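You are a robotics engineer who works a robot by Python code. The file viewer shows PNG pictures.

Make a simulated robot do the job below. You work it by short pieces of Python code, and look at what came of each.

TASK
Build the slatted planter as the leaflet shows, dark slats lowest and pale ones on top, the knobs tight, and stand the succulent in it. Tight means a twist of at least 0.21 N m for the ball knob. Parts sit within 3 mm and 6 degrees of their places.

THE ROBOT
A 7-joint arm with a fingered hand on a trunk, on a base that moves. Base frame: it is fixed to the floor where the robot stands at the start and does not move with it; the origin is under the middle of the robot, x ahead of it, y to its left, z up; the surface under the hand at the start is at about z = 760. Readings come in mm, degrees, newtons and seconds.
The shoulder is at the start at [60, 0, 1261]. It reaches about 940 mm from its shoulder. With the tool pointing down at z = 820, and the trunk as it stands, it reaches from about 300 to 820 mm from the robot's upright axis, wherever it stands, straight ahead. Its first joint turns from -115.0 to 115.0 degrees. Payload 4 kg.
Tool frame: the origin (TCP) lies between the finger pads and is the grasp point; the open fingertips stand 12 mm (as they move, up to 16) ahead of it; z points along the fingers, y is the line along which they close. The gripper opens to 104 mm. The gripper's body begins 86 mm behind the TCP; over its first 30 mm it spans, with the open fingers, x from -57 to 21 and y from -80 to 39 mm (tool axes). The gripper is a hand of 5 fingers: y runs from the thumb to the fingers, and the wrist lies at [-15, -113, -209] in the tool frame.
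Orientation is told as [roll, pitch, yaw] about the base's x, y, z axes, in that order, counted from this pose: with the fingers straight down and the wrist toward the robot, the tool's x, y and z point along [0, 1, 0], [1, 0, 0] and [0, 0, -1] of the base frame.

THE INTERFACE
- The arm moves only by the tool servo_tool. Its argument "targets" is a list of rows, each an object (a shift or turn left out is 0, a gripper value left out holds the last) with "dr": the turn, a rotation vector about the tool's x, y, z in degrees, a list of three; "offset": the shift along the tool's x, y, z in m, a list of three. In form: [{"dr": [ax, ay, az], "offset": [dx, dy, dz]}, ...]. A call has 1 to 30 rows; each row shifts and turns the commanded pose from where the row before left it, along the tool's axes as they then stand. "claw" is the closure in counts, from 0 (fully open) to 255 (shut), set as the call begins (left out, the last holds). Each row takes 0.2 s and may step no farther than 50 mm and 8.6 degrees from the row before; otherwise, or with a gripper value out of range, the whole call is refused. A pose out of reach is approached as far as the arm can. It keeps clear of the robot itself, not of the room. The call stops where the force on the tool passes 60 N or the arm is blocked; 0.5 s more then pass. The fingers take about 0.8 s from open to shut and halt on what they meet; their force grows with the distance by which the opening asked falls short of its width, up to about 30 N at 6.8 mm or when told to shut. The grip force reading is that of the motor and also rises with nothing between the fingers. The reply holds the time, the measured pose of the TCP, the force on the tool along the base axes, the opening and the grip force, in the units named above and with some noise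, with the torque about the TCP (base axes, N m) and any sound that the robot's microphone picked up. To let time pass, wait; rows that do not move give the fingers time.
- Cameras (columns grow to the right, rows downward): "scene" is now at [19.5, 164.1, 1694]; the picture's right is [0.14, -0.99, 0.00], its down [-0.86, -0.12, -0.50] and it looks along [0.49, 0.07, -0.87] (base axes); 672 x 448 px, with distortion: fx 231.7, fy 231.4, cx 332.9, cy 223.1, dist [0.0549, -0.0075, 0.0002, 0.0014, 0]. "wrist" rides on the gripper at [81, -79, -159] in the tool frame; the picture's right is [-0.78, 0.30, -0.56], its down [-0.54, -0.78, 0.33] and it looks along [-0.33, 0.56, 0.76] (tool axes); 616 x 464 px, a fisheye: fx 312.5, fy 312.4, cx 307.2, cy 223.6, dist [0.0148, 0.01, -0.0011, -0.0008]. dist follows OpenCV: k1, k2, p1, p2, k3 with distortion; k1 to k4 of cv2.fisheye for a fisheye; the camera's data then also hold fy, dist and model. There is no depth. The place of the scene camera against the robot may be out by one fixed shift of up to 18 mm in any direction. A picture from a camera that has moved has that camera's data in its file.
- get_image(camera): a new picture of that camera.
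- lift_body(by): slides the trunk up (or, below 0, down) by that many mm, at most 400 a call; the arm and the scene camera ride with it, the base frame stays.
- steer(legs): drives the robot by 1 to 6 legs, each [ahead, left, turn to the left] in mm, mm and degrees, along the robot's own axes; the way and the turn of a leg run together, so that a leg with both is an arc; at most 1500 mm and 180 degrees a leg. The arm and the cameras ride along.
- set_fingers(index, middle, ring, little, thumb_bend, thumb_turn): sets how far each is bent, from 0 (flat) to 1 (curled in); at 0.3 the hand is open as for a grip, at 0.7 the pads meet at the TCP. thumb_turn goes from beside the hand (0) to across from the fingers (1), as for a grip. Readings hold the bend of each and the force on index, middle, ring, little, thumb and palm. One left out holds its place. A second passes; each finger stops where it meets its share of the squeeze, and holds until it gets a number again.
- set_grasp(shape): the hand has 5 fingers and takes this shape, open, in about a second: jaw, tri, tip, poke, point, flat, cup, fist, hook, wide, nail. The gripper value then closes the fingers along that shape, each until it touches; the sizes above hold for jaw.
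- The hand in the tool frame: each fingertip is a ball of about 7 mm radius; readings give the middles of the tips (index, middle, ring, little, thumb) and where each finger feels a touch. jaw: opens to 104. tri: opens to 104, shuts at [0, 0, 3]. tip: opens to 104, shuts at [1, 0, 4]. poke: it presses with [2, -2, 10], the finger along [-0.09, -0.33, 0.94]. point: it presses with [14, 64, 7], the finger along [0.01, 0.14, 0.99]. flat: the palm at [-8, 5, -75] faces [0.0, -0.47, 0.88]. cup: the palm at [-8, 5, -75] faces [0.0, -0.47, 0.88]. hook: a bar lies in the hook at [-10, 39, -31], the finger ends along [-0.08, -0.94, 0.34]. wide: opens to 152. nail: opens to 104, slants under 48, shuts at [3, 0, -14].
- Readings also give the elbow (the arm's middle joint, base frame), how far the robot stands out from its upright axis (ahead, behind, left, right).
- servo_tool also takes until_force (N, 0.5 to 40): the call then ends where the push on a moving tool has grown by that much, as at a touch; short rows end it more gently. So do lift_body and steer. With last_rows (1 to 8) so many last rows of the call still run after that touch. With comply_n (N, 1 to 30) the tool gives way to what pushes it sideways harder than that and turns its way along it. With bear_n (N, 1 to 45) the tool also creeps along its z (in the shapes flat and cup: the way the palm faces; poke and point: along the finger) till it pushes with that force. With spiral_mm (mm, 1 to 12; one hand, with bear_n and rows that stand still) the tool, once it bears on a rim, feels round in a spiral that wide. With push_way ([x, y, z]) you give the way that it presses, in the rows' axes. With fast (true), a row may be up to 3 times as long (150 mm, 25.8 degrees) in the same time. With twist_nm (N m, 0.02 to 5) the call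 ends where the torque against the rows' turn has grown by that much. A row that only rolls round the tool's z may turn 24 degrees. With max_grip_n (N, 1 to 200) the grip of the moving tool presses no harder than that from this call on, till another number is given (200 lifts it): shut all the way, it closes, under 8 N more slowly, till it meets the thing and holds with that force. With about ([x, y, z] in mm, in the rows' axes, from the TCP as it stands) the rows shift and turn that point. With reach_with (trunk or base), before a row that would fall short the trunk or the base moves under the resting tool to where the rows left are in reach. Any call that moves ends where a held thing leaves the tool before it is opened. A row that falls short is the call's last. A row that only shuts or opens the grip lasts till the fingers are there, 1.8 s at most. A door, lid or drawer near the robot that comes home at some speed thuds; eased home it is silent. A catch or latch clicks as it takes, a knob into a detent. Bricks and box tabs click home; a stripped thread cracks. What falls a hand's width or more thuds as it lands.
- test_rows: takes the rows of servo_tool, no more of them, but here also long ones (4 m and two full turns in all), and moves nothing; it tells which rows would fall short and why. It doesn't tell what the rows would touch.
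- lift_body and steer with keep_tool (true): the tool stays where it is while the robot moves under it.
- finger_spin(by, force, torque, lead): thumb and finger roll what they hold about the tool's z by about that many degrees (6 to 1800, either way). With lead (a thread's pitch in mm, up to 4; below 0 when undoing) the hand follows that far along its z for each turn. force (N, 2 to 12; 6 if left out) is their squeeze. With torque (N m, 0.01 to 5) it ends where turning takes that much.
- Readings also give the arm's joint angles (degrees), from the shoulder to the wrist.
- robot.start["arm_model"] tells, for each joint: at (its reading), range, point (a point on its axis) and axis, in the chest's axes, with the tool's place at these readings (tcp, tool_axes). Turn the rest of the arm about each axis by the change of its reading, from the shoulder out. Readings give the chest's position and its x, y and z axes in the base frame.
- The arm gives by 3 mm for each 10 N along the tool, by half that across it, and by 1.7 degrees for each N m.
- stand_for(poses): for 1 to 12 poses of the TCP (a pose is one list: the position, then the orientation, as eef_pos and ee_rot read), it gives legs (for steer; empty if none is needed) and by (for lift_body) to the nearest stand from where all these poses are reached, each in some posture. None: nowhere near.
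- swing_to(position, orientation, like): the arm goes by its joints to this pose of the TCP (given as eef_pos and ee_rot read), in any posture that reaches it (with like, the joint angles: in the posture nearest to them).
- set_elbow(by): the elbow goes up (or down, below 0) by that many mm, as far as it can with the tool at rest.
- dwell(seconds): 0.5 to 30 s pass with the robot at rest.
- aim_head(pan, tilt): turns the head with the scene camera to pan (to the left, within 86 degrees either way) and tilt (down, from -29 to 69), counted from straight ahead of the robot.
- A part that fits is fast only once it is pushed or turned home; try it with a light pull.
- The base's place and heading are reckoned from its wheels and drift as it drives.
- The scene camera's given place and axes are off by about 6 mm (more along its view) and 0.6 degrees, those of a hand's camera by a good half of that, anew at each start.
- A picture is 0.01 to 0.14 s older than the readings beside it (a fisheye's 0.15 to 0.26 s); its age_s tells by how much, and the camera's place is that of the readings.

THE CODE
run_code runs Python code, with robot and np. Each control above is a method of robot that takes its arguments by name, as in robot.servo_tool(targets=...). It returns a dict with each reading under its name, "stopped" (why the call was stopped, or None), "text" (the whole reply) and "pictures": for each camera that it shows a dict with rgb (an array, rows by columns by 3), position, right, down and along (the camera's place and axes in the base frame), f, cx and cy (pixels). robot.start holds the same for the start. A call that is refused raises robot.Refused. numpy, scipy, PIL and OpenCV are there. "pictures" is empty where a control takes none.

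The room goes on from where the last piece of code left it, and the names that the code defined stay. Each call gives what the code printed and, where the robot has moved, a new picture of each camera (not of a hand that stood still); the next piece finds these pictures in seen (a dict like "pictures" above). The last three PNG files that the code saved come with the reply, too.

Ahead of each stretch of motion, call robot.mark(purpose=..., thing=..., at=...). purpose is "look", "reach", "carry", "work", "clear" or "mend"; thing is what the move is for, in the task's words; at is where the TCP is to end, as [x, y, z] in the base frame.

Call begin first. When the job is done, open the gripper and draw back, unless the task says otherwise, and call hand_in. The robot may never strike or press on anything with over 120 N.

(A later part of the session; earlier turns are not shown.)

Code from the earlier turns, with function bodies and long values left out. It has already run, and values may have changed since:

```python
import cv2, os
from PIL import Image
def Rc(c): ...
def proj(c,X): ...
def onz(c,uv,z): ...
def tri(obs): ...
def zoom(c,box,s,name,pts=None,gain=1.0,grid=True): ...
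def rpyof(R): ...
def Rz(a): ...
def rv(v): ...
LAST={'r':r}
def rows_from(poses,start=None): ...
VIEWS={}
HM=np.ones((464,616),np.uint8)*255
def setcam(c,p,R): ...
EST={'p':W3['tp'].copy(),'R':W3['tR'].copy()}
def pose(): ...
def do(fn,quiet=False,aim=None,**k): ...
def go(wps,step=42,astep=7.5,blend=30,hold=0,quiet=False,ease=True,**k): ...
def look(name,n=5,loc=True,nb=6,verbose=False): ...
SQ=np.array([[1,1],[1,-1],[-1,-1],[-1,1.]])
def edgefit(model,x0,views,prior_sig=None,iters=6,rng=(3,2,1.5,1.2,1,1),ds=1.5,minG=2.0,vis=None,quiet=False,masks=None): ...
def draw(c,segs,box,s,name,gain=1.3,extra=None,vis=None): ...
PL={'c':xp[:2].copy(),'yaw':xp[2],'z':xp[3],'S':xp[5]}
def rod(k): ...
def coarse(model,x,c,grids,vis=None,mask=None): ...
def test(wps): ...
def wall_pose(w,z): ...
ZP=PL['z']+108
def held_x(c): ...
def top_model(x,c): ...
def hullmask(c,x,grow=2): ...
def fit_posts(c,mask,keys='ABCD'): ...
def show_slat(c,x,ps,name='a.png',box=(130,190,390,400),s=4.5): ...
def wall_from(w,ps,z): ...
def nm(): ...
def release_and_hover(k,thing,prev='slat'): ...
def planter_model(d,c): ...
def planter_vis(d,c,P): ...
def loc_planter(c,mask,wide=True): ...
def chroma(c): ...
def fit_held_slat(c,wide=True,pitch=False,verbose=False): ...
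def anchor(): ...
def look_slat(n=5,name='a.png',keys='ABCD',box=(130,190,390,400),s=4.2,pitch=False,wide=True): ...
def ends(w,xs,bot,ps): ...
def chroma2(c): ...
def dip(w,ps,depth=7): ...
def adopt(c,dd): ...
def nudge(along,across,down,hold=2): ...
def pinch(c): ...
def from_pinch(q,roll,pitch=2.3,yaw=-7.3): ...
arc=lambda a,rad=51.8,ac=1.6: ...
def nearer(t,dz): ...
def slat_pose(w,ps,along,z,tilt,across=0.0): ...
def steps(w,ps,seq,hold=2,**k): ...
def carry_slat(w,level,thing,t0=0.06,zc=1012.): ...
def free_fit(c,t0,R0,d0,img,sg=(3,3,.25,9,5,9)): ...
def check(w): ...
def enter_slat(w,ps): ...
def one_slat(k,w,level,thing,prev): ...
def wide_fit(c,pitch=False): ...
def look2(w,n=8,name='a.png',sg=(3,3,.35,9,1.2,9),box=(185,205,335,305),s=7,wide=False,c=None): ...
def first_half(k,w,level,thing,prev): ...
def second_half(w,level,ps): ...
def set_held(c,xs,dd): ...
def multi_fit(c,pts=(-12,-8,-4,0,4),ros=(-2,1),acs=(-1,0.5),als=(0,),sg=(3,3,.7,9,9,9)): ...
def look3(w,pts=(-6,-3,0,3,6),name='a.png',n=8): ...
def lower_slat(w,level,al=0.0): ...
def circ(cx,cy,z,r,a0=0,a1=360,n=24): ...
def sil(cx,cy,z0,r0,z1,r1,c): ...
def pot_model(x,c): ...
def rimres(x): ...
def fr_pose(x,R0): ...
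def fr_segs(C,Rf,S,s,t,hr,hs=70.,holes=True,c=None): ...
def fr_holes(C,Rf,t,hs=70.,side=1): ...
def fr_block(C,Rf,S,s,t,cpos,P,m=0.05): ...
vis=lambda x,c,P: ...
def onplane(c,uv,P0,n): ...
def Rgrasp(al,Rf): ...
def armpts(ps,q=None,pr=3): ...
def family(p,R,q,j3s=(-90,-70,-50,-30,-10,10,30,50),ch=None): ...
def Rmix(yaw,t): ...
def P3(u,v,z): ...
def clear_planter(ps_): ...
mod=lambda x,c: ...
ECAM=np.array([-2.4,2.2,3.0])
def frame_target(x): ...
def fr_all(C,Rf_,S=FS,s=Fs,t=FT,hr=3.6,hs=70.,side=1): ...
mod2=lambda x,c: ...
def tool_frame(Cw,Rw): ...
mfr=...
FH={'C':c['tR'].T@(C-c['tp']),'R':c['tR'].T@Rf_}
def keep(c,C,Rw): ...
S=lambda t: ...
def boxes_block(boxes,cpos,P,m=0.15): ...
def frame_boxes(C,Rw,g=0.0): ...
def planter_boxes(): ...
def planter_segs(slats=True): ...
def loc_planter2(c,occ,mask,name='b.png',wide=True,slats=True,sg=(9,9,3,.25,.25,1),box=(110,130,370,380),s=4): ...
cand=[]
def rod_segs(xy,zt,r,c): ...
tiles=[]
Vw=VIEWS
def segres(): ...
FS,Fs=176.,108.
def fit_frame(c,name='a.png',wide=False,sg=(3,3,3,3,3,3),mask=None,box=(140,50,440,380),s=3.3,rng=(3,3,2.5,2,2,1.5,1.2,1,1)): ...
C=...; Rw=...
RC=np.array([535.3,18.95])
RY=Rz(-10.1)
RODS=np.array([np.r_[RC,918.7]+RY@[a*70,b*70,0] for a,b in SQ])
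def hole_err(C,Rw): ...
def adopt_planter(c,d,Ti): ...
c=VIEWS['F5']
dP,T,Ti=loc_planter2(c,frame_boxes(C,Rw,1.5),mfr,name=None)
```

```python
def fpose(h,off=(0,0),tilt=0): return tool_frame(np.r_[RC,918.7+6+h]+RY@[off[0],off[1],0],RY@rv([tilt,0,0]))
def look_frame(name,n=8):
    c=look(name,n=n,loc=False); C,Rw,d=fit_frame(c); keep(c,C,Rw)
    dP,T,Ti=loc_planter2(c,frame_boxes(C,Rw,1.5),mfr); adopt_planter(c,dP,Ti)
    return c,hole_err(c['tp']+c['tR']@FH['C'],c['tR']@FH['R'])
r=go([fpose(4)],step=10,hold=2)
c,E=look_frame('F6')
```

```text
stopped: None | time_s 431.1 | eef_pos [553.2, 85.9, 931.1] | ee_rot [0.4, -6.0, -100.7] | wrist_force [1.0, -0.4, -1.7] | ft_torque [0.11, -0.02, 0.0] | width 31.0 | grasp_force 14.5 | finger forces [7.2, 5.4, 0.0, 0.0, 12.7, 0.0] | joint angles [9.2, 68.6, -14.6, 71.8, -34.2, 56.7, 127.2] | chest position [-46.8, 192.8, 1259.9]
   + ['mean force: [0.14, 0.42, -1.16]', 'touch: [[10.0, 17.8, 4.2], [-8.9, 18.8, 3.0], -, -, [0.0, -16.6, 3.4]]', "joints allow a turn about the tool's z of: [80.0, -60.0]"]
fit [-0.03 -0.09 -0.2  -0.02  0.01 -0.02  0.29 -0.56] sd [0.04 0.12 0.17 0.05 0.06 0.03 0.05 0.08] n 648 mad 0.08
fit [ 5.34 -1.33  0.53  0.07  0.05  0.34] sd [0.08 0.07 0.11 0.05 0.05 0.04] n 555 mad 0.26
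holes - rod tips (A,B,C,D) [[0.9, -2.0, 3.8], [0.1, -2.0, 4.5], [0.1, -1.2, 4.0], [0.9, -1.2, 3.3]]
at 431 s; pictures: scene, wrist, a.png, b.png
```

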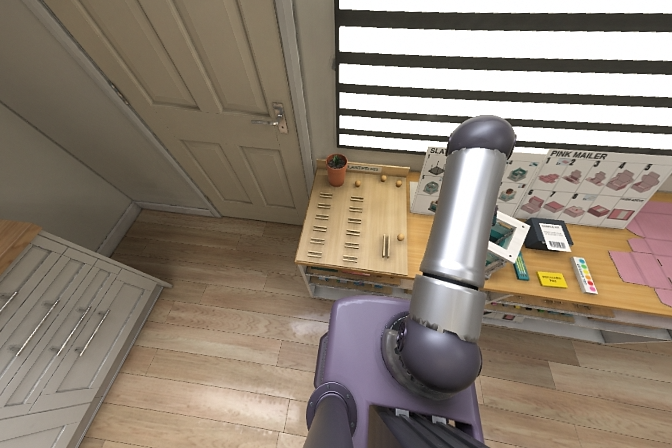

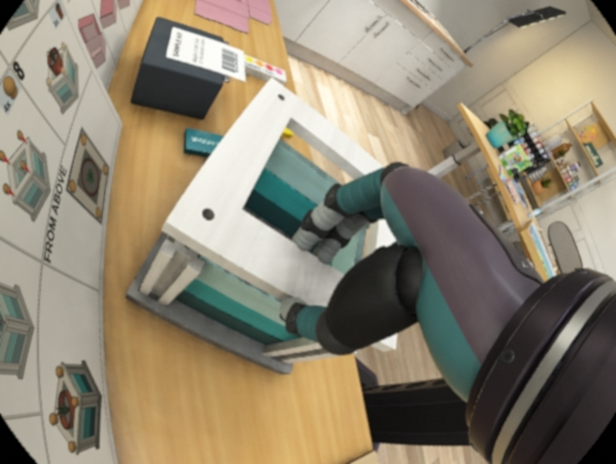

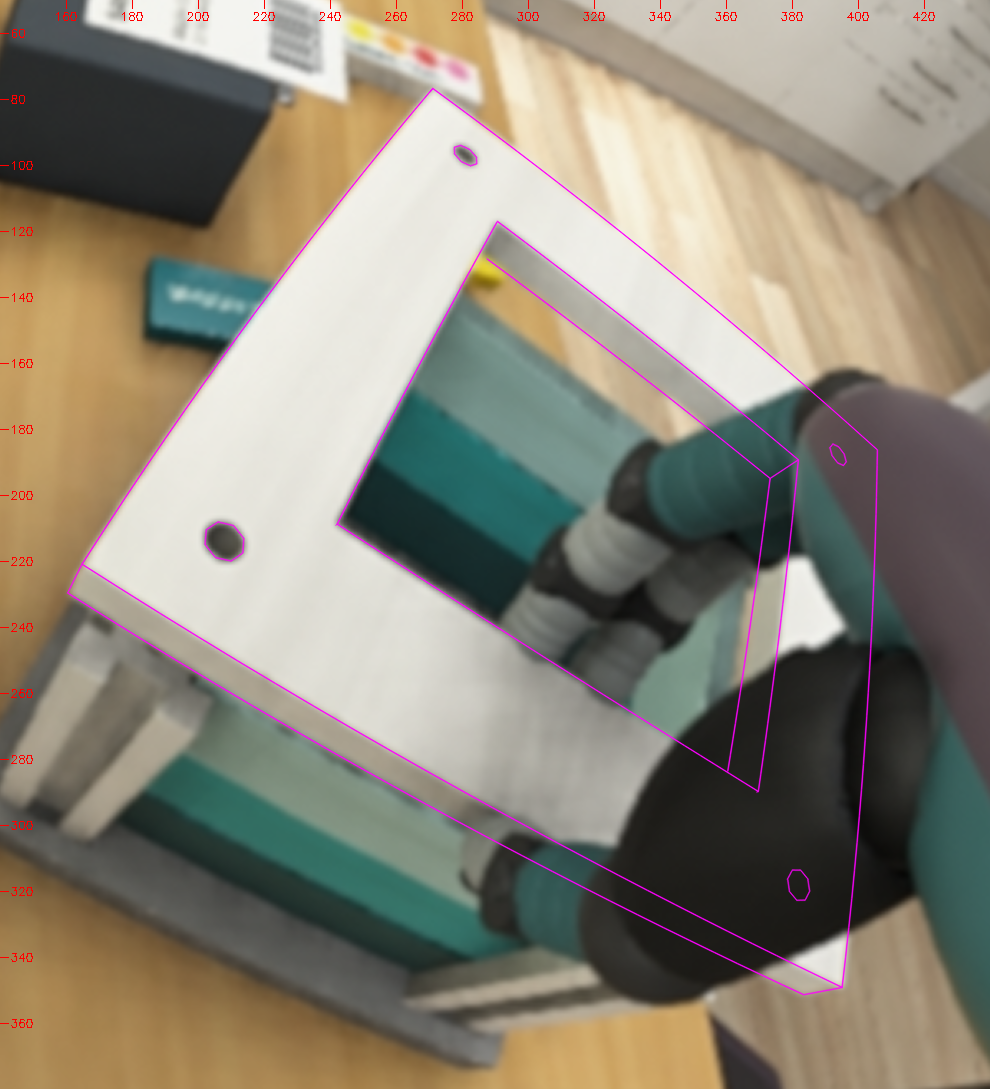

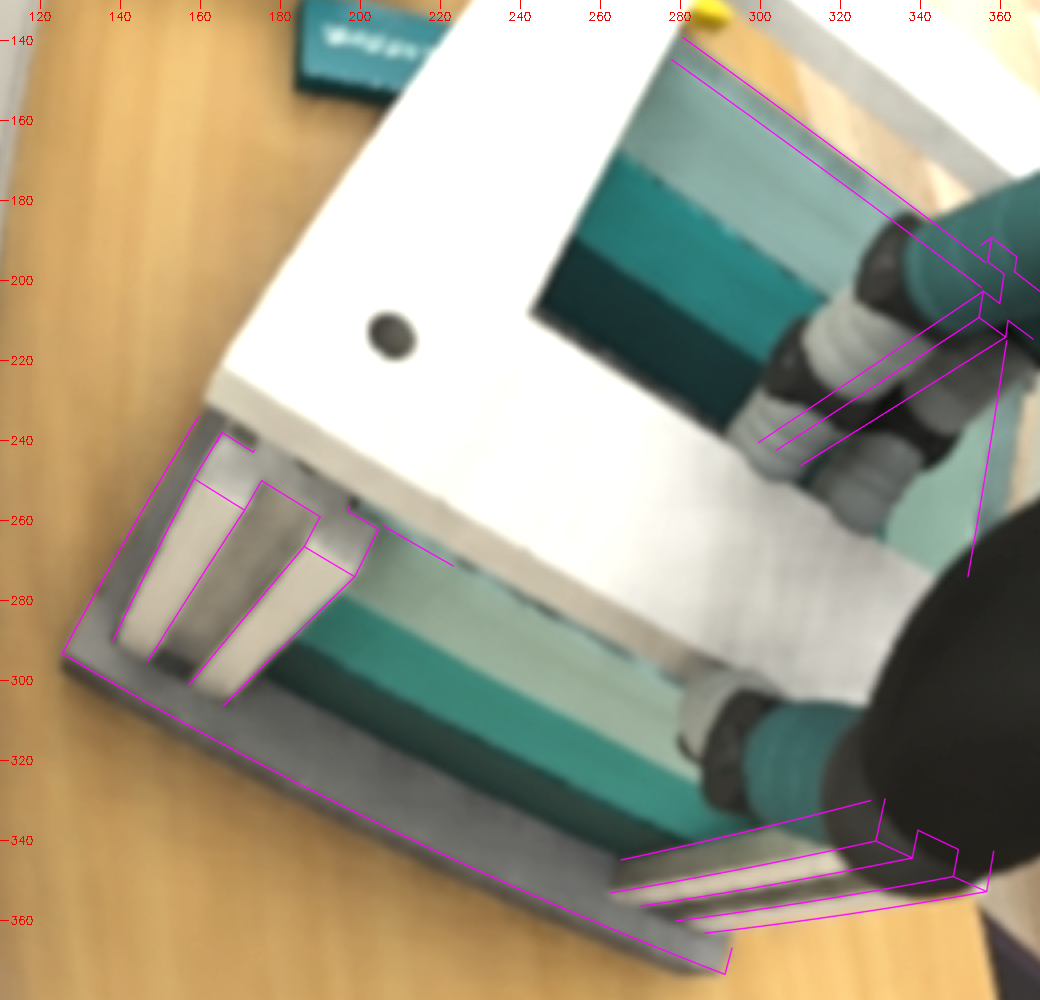

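```python
def fsteps(seq,hold=2,**k):
    P=[fpose(*s) for s in seq]
    r=do(robot.servo_tool,True,aim=P[-1],targets=rows_from(P)+[{'offset':[0,0,0]}]*hold,**k)
    print(r['stopped'],r['eef_pos'],'F',r.get('mean force',r['wrist_force']),'T',r['ft_torque']); return r
r=fsteps([(2.2,)],hold=1)
c,E=look_frame('F7')
if np.abs(E[:,:2]).max()<1.0:
    r=fsteps([(1.5,),(0,),(-2,),(-4,),(-7,)],hold=2,until_force=3)
    sv=dict(FH); c,E=look_frame('F8')
```

```text
None [551.9, 88.3, 931.2] F [0.3, 0.5, -0.6] T [0.07, -0.04, -0.04]
fit [-0.01 -0.25 -0.42 -0.16  0.01  0.01  0.34 -0.46] sd [0.04 0.11 0.16 0.05 0.06 0.03 0.05 0.07] n 664 mad 0.1
fit [ 4.8  -0.25  1.04  0.18  0.    0.37] sd [0.09 0.1  0.12 0.08 0.05 0.04] n 555 mad 0.29
holes - rod tips (A,B,C,D) [[0.6, -1.1, 2.0], [0.9, -1.1, 3.0], [0.9, -1.3, 2.7], [0.6, -1.3, 1.6]]
at 432 s; pictures: scene, wrist, a.png, b.png
```

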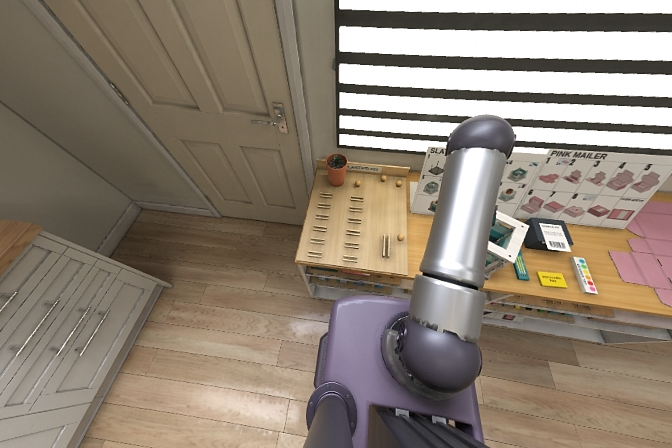

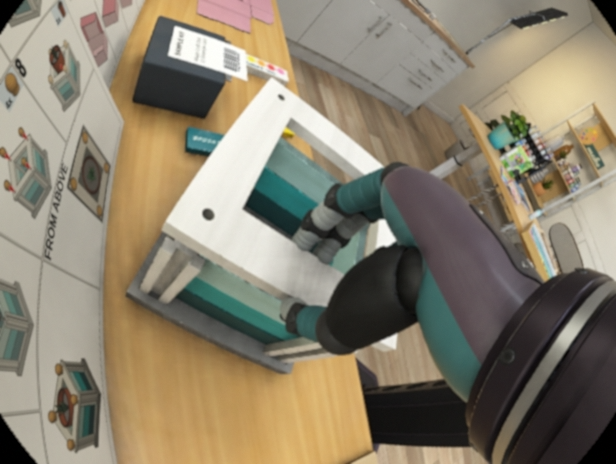

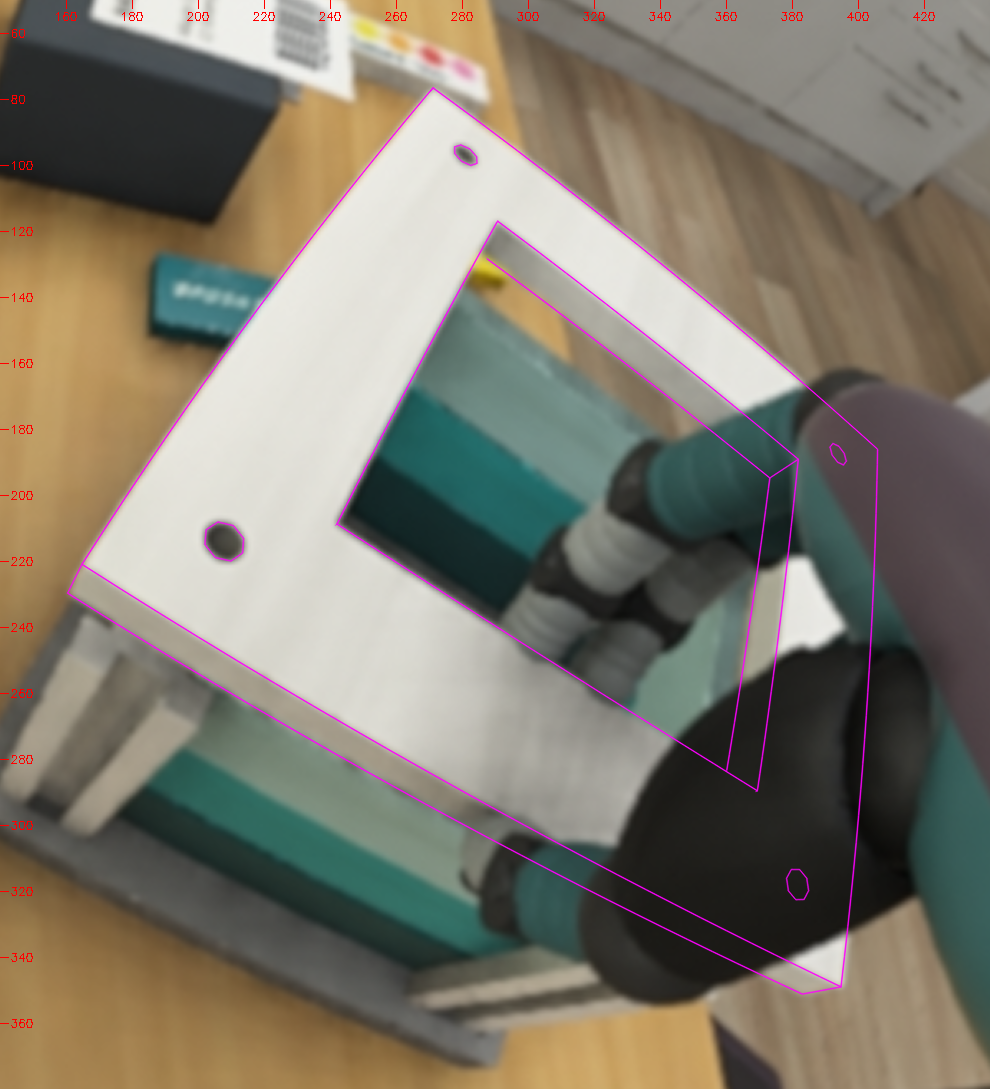

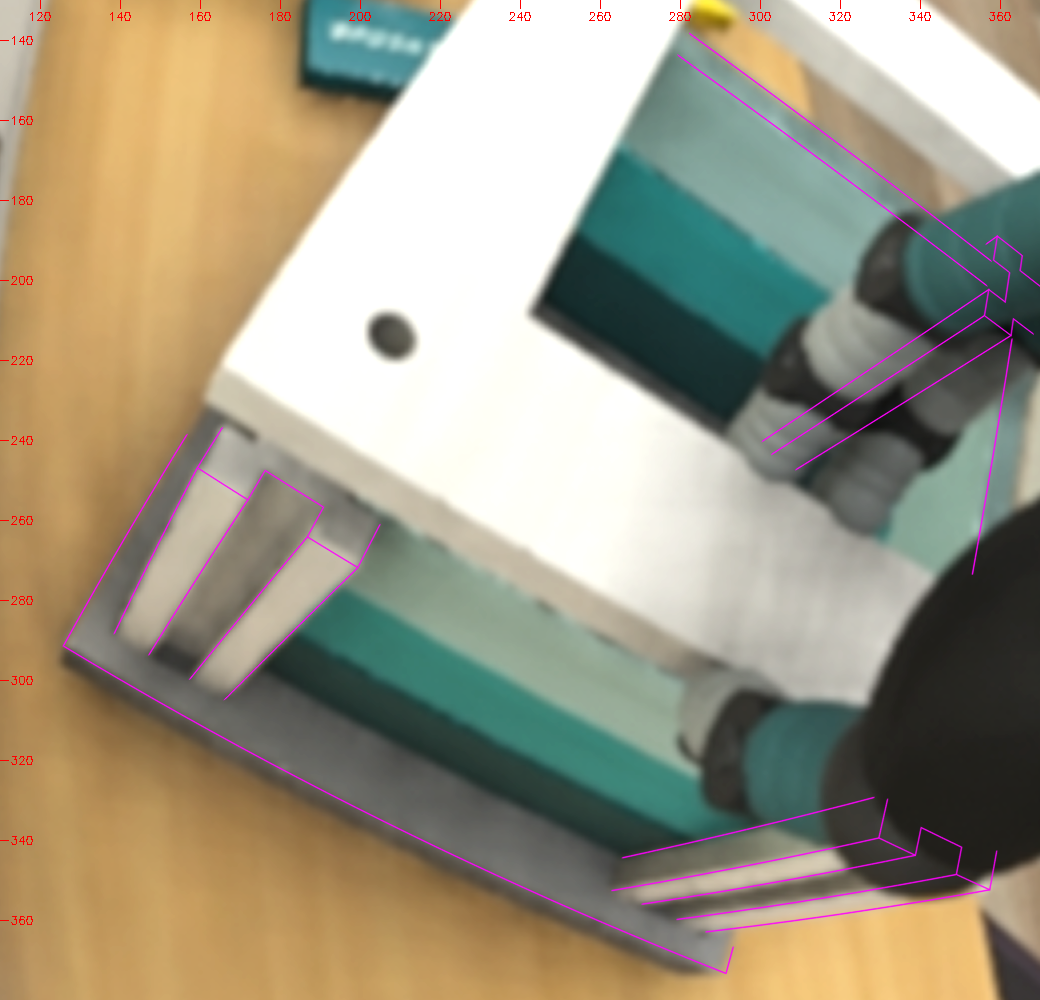

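```python
o=(0,-0.2)
r=fsteps([(2.0,o),(0.8,o),(-1,o),(-3.5,o),(-7,o)],hold=2,until_force=3)
sv=dict(FH); c,E=look_frame('F8')
```

```text
None [550.9, 89.0, 919.9] F [0.05, -1.1, -0.68] T [0.07, 0.01, -0.02]
fit [ 0.23  0.22  0.44  0.03 -1.4  -0.47  0.28 -0.52] sd [0.03 0.11 0.15 0.05 0.07 0.03 0.05 0.08] n 628 mad 0.08
fit [ 5.43 -0.77  0.95  0.32 -0.05  0.41] sd [0.09 0.08 0.12 0.06 0.05 0.05] n 452 mad 0.28
holes - rod tips (A,B,C,D) [[-0.6, 0.7, -6.9], [-1.4, 0.7, -6.7], [-1.4, 1.5, -9.7], [-0.6, 1.5, -10.0]]
at 433 s; pictures: scene, wrist, a.png, b.png
```

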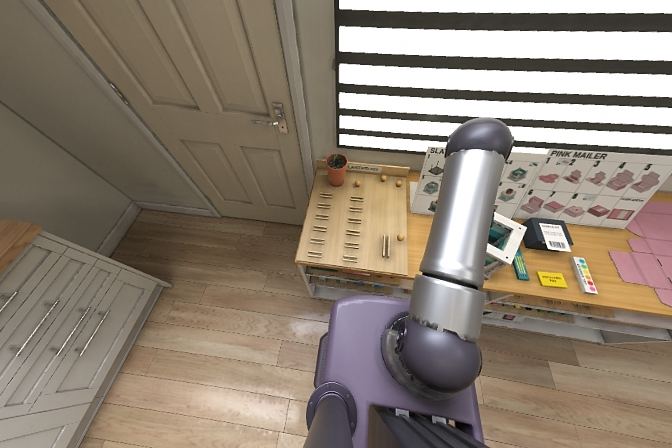

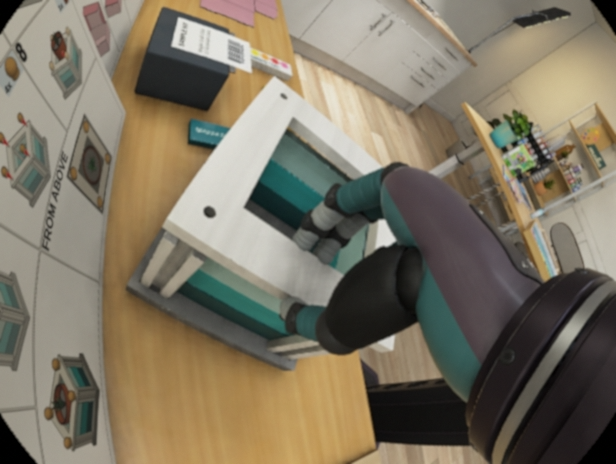

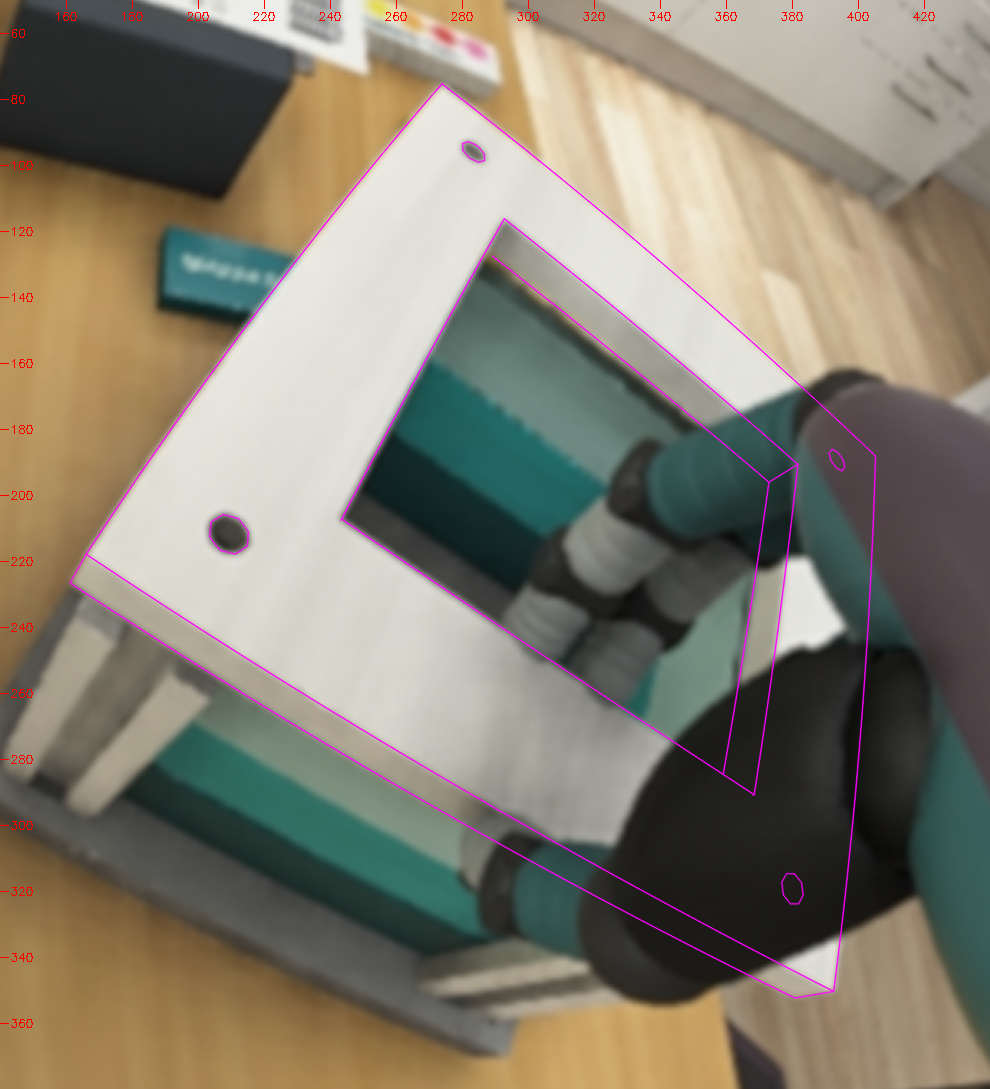

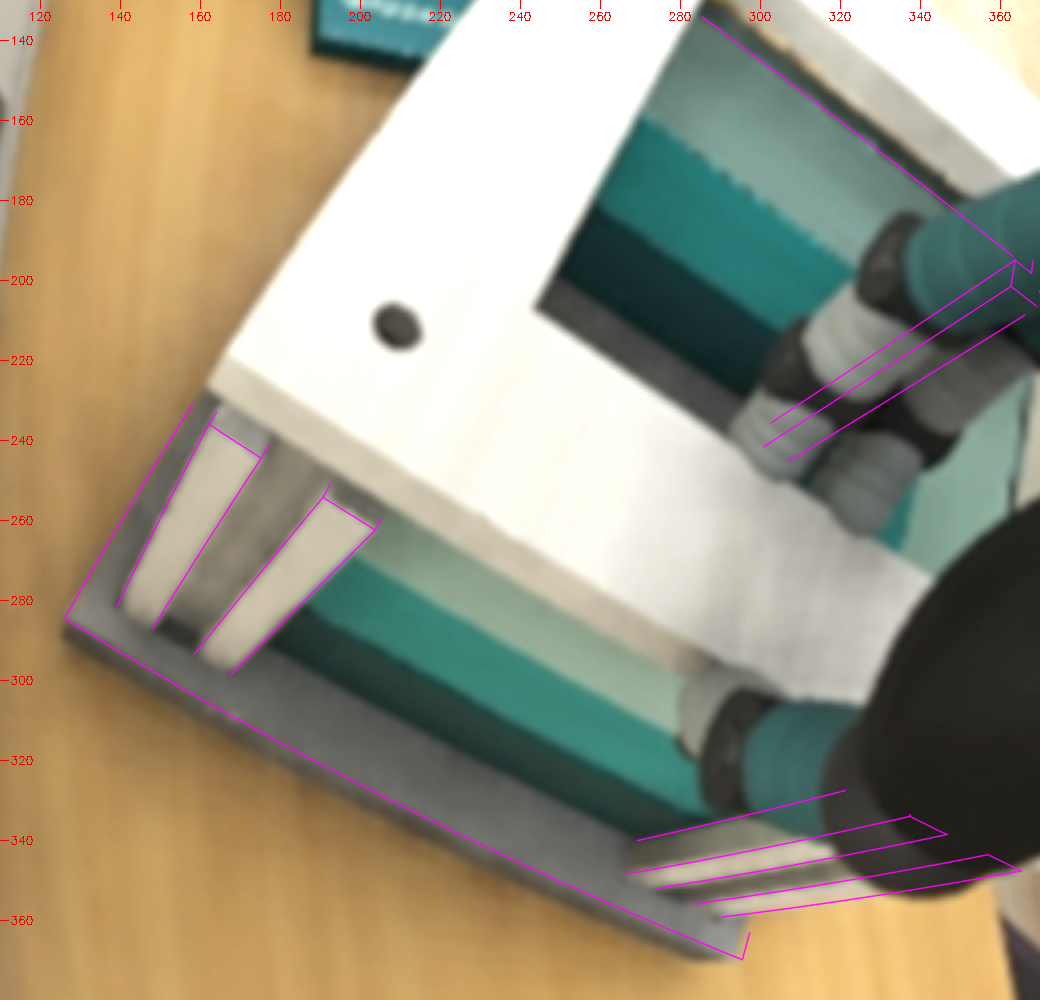

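```python
p,R=pose(); sh=RY@[0.6,-0.9,0]
P=[(p+sh+[0,0,-z_],R) for z_ in (2.5,6,9.5,13,16,19)]
r=do(robot.servo_tool,False,aim=P[-1],targets=rows_from(P)+[{'offset':[0,0,0]}]*2,until_force=5)
c,E=look_frame('F9')
```

```text
stopped: None | time_s 435.1 | eef_pos [551.3, 88.3, 903.6] | ee_rot [-0.1, -5.5, -100.2] | wrist_force [-0.2, -0.4, 3.3] | ft_torque [0.06, -0.03, -0.01] | width 31.0 | grasp_force 13.6 | finger forces [7.8, 5.8, 0.0, 0.0, 12.7, 0.1] | joint angles [10.1, 71.8, -13.1, 70.2, -35.4, 55.5, 128.6] | chest position [-47.2, 192.8, 1259.9]
   + ['mean force: [-0.11, -0.3, 1.7]', 'touch: [[8.5, 18.0, 3.9], [-8.8, 19.1, 3.4], -, -, [-0.4, -16.2, 3.9]]', "joints allow a turn about the tool's z of: [80.0, -330.0]"]
fit [-0.07  0.    0.24 -0.2   1.12  0.03  0.29 -0.5 ] sd [0.04 0.11 0.16 0.05 0.07 0.03 0.05 0.07] n 660 mad 0.09
fit [ 4.53 -1.21 -3.17 -0.14 -0.1  -0.01] sd [0.11 0.2  0.35 0.14 0.07 0.05] n 392 mad 0.16
holes - rod tips (A,B,C,D) [[0.2, 0.5, -20.0], [0.4, 0.5, -20.2], [0.4, 0.4, -20.2], [0.2, 0.4, -20.0]]
at 435 s; pictures: scene, wrist, a.png, b.png
```

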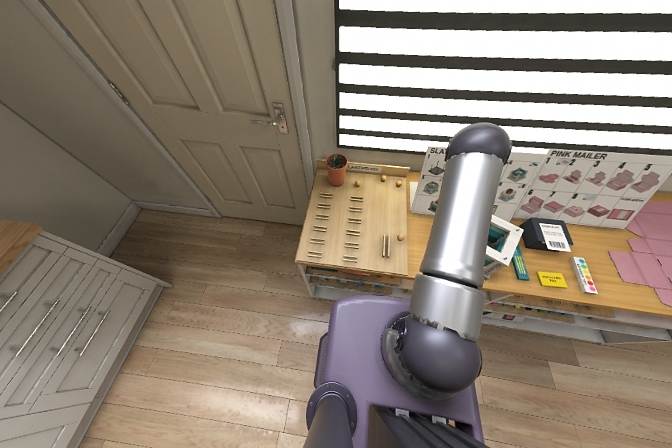

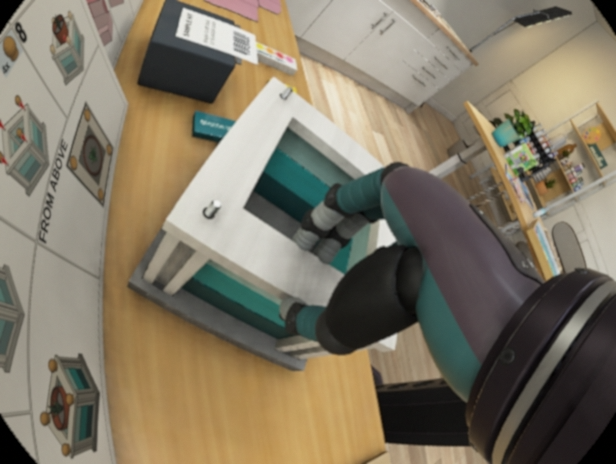

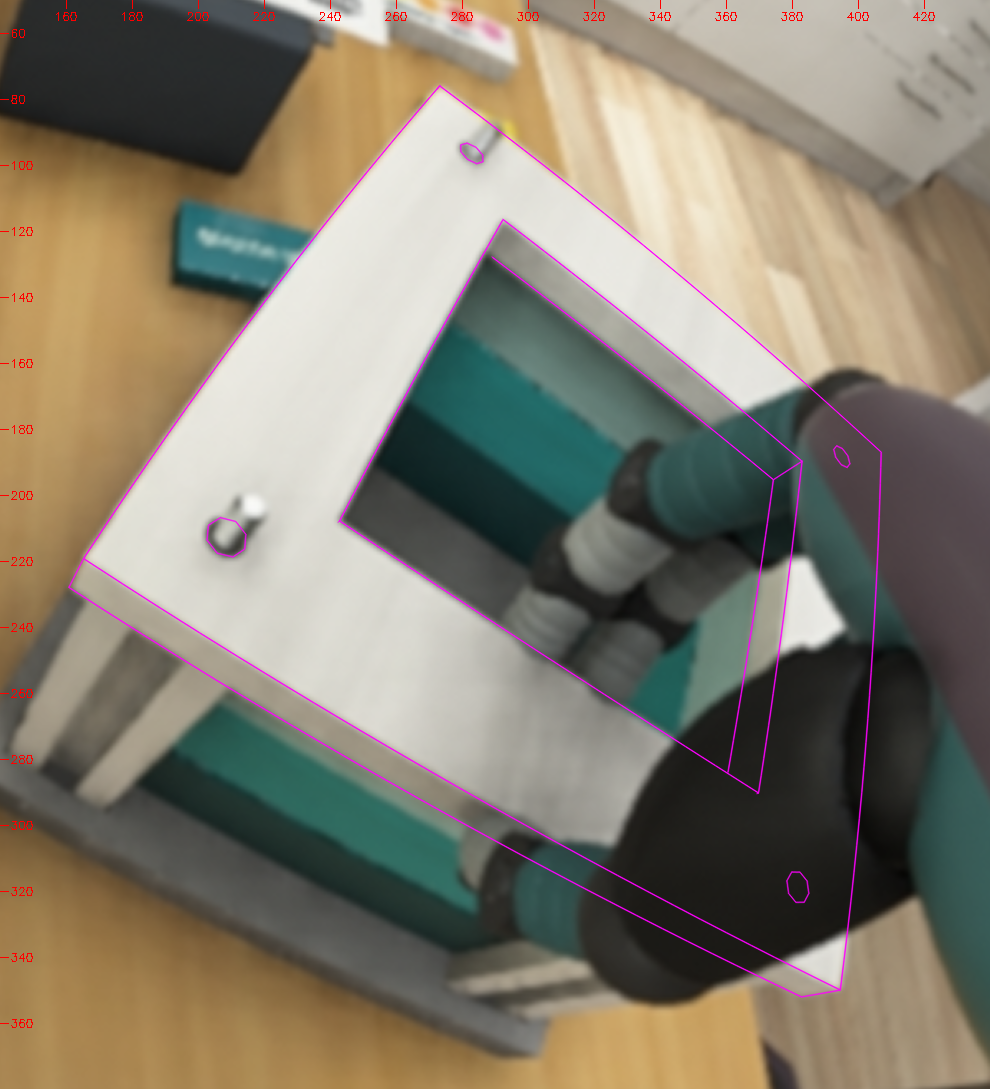

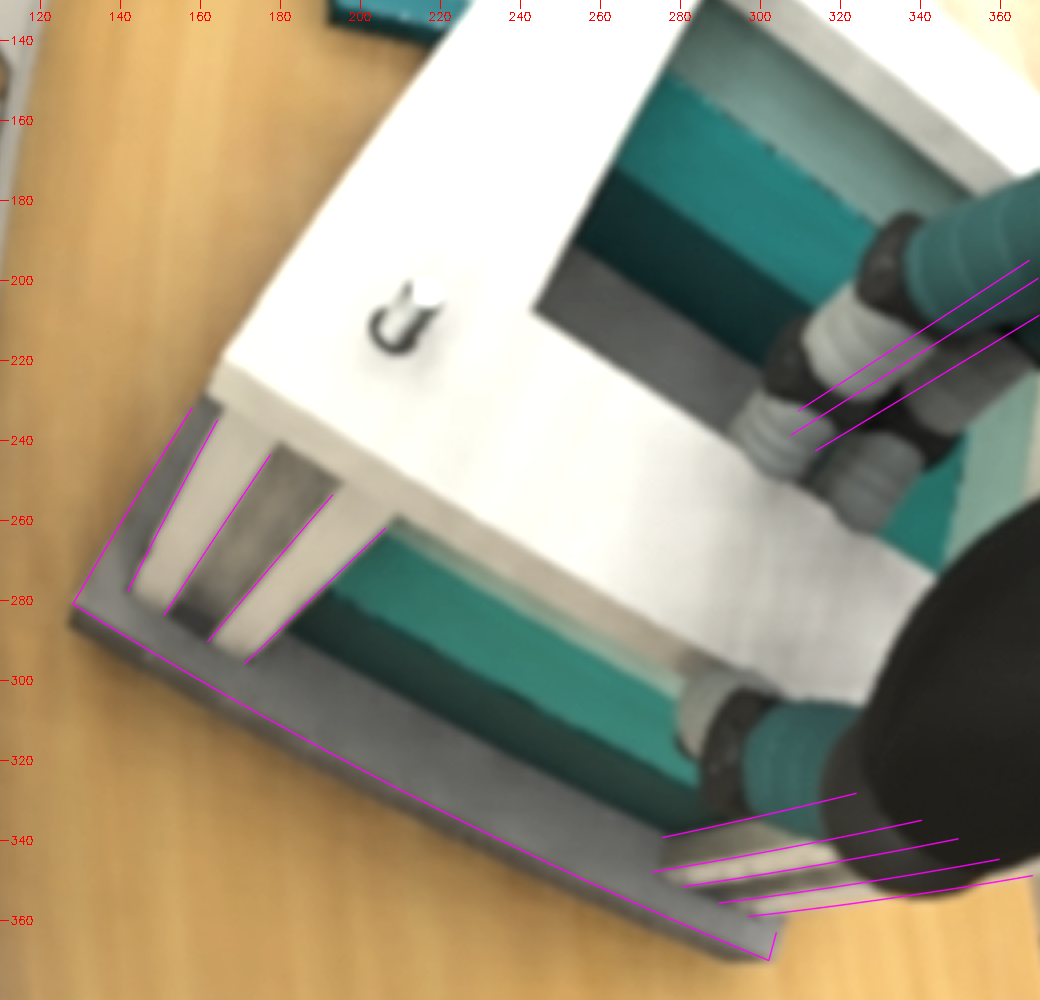

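```python
KN={'K1':np.array([447,298,790.]),'K2':np.array([729,400,790.]),'K3':np.array([730,478,790.]),'K4':np.array([640,583,790.])}
def views_of(P,marg=20):
    out=[]
    for k,cv_ in VIEWS.items():
        if 'tp' not in cv_: continue
        u=proj(cv_,P)[0]; d=P-cv_['position']
        if marg<u[0]<616-marg and marg<u[1]<464-marg and HM[int(u[1]),int(u[0])] and d@Rc(cv_)[:,2]>0 : out.append((np.linalg.norm(d),k,np.degrees(np.arcsin(-d[2]/np.linalg.norm(d)))))
    return sorted(out)
rows=[]
for q,P in KN.items():
    vs=views_of(P); print(q,[(k,int(d),int(e)) for d,k,e in vs][:30])
```

```text
K1 [('F2', 256, 65), ('F3', 256, 65), ('W5', 275, 59), ('W4', 278, 59), ('F1', 281, 59), ('W3', 319, 63), ('S39', 344, 29), ('S38', 362, 34), ('S72', 371, 33), ('W2', 398, 68), ('W28', 404, 74), ('F4', 412, 76), ('W27', 428, 75), ('W1', 471, 73)]
K2 [('W20', 270, 60), ('W19', 320, 65), ('W5', 467, 30), ('W4', 471, 30), ('W15', 473, 51), ('F4', 479, 56), ('W14', 494, 52), ('W3', 496, 35), ('S73', 508, 19), ('S67', 520, 37), ('S72', 521, 23), ('S108', 523, 37), ('S25', 526, 37), ('W28', 538, 46), ('S12', 557, 17), ('W2', 557, 41), ('W27', 558, 47), ('S11', 568, 21), ('S24', 606, 16), ('S58', 606, 16), ('W1', 616, 47), ('S23', 618, 19), ('W21', 634, 40), ('W22', 635, 37), ('S66', 648, 15), ('S65', 659, 18), ('S107', 691, 14), ('W0', 693, 40), ('S106', 701, 17)]
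K3 [('W20', 244, 75), ('W26', 297, 52), ('W19', 298, 77), ('W25', 346, 58), ('W12', 367, 40), ('W11', 405, 45), ('S39', 443, 22), ('S73', 491, 20), ('S72', 504, 24), ('W3', 508, 34), ('S12', 544, 18), ('S11', 556, 21), ('W2', 569, 40), ('S58', 573, 17), ('W28', 573, 42), ('W27', 592, 44), ('S24', 597, 16), ('S23', 610, 19), ('S66', 620, 15), ('S65', 631, 19), ('W1', 632, 45), ('S107', 667, 14), ('S106', 677, 18), ('W0', 741, 37)]
K4 [('W20', 249, 71), ('W26', 261, 65), ('S2', 299, 34), ('W19', 301, 75), ('W25', 314, 69), ('S1', 322, 40), ('W12', 348, 43), ('S39', 352, 29), ('S38', 368, 34), ('W11', 385, 49), ('S73', 403, 24), ('S72', 419, 29), ('F3', 457, 30), ('F2', 457, 30), ('S12', 459, 21), ('S58', 460, 21), ('S11', 473, 25), ('W3', 476, 36), ('F1', 487, 29), ('S66', 510, 19), ('S24', 514, 19), ('S65', 525, 23), ('S23', 529, 23), ('F4', 541, 47), ('W2', 542, 43), ('S107', 561, 17), ('S106', 574, 21), ('W1', 615, 47)]
at 435 s; pictures: none, as the robot has not moved
```

```python
def crops(P,ks,h=22,s=7,segs=None,gain=1.3):
    row=[]
    for k in ks:
        cv_=VIEWS[k]; u=proj(cv_,P)[0].round().astype(int); b=(u[0]-h,u[1]-h,u[0]+h,u[1]+h)
        row.append(draw(cv_,[] if segs is None else segs(cv_),b,s,None,gain=gain))
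    return np.hstack(row)
im=np.vstack([crops(KN['K1'],['F2','W4','S39','S72']),crops(KN['K2'],['W20','W19','S73','S12']),crops(KN['K3'],['W20','W26','S39','S73']),crops(KN['K4'],['W26','S2','S39','S73'])])
Image.fromarray(im).save('a.png')
zoom(VIEWS['S86'],(180,90,330,200),8,'b.png',gain=1.4)
```

```text
at 435 s; pictures: a.png, b.png
```

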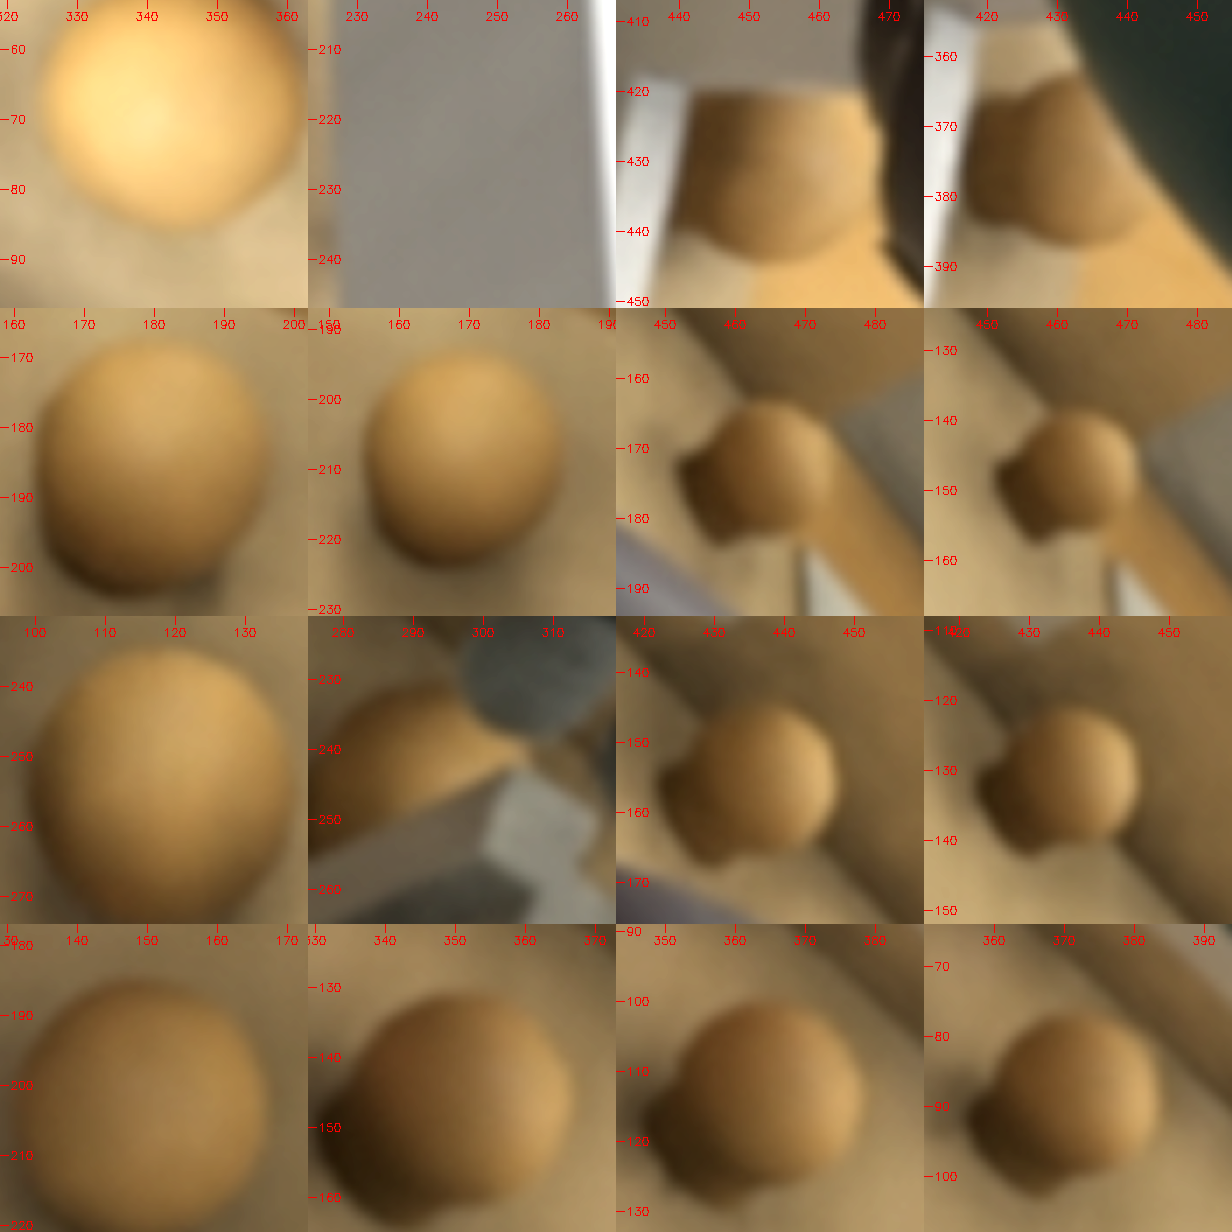

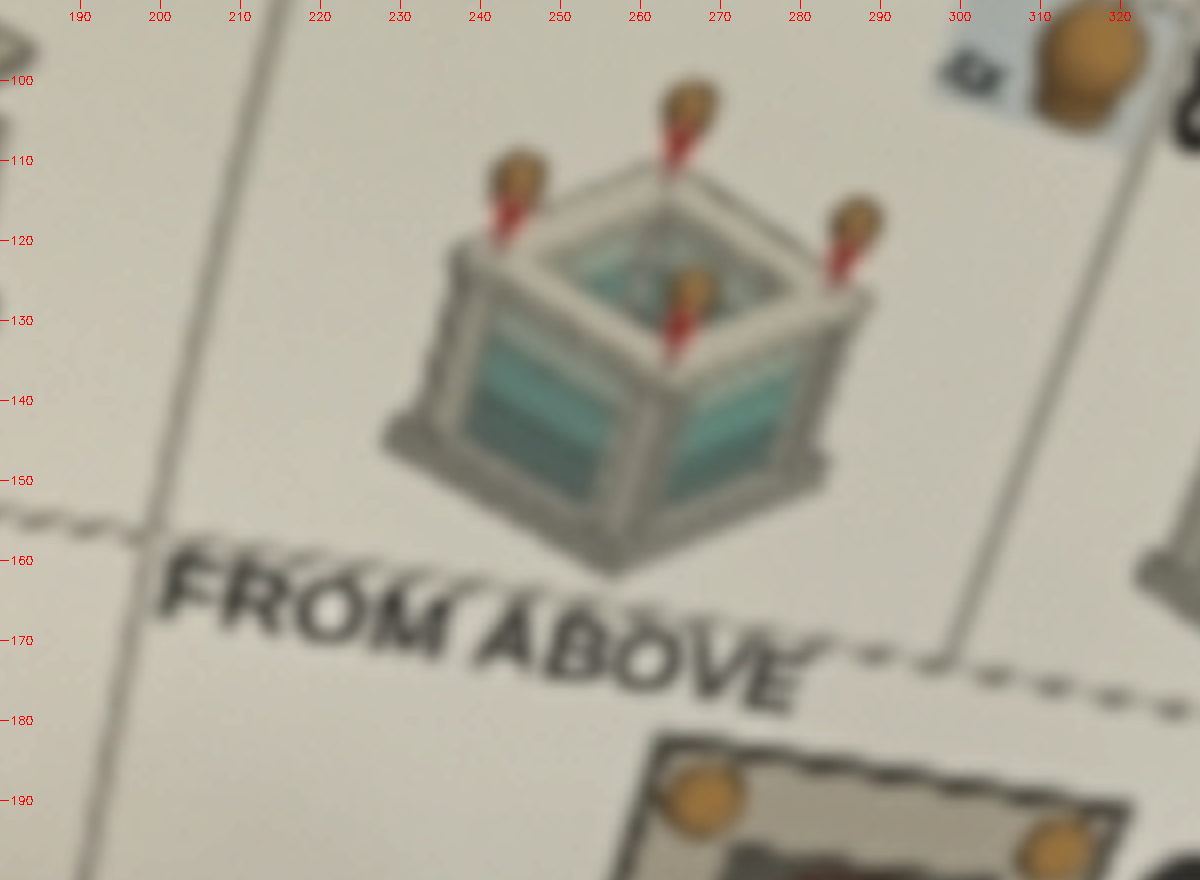

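```python
def ball_segs(Cb,r,c,n=16):
    d=Cb-c['position']; D=np.linalg.norm(d); d=d/D; a=np.cross(d,[0,0,1.]); a/=np.linalg.norm(a); b=np.cross(d,a)
    rr=r*np.sqrt(1-(r/D)**2)*(1+ (np.pi/n)**2/3); c0=Cb-d*r*r/D; t=np.linspace(0,2*np.pi,n+1); P=c0+rr*(np.cos(t)[:,None]*a+np.sin(t)[:,None]*b)
    return [(P[i],P[i+1]) for i in range(n)]
def knob_model(x,c):
    cx,cy,zc,r,rn,zb=x; s,az,h=sil(cx,cy,zb,rn,zc-np.sqrt(max(r*r-rn*rn,1)),rn,c)
    return ball_segs(np.array([cx,cy,zc]),r,c)+s+circ(cx,cy,zb,rn,az-h,az+h,6)
def knob_vis(x,c,P):
    cx,cy,zc,r,rn,zb=x; Cb=np.array([cx,cy,zc]); d=P-c['position']; d/=np.linalg.norm(d,axis=1,keepdims=True)
    dist=np.linalg.norm(np.cross(Cb-c['position'],d),axis=1); ok=dist>r-0.6
    onball=np.abs(np.linalg.norm(P-Cb,axis=1)-r)<0.6
    # ball outline lying in front of the neck is faint: drop it
    t=np.linspace(0,40,21); Q=P[:,None]+d[:,None]*t[None,:,None]; neck=((np.hypot(Q[...,0]-cx,Q[...,1]-cy)<rn-.3)&(Q[...,2]>zb+.3)&(Q[...,2]<zc)).any(1)
    return ok&~(onball&neck)
KV={'K1':['W3','W2','W28','W27','S72'],'K2':['W20','W19','S73','S72','S12','S67'],'K3':['W20','W19','W12','S39','S73','S72'],'K4':['W20','W26','S2','S1','W19','W25','S39','S73']}
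KX={}; rows=[]
for q in ['K4','K3','K2','K1']:
    vs=[VIEWS[k] for k in KV[q]]; x=np.r_[KN[q][:2],793,14.8,11,771.4]
    x=coarse(knob_model,x,vs[0],[(0,np.arange(-6,6.1,1)),(1,np.arange(-6,6.1,1))],knob_vis)
    x=edgefit(knob_model,x,vs,prior_sig=[9,9,4,2,2,.5],vis=knob_vis,masks=[HM]*len(vs),rng=(3,2.5,2,1.5,1.2,1.2),minG=1.0,ds=1.0); KX[q]=x
    rows.append(crops(x[:3]-[0,0,3],[KV[q][i] for i in (0,1,-2,-1)],segs=lambda cv_:knob_model(x,cv_),h=24,s=6))
Image.fromarray(np.vstack(rows)).save('a.png')
```

```text
fit [641.07 581.34 787.45  14.59  11.84 769.53] sd [0.07 0.05 0.14 0.05 0.08 0.15] n 557 mad 0.41
fit [728.71 478.58 787.16  15.01  11.2  769.98] sd [0.07 0.06 0.15 0.05 0.18 0.19] n 369 mad 0.24
fit [729.77 398.81 787.41  14.97  12.02 770.66] sd [0.08 0.1  0.17 0.06 0.13 0.23] n 309 mad 0.2
fit [446.63 295.84 789.56  14.51  11.13 772.04] sd [0.1  0.12 0.31 0.08 0.17 0.27] n 206 mad 0.35
at 435 s; pictures: a.png
```

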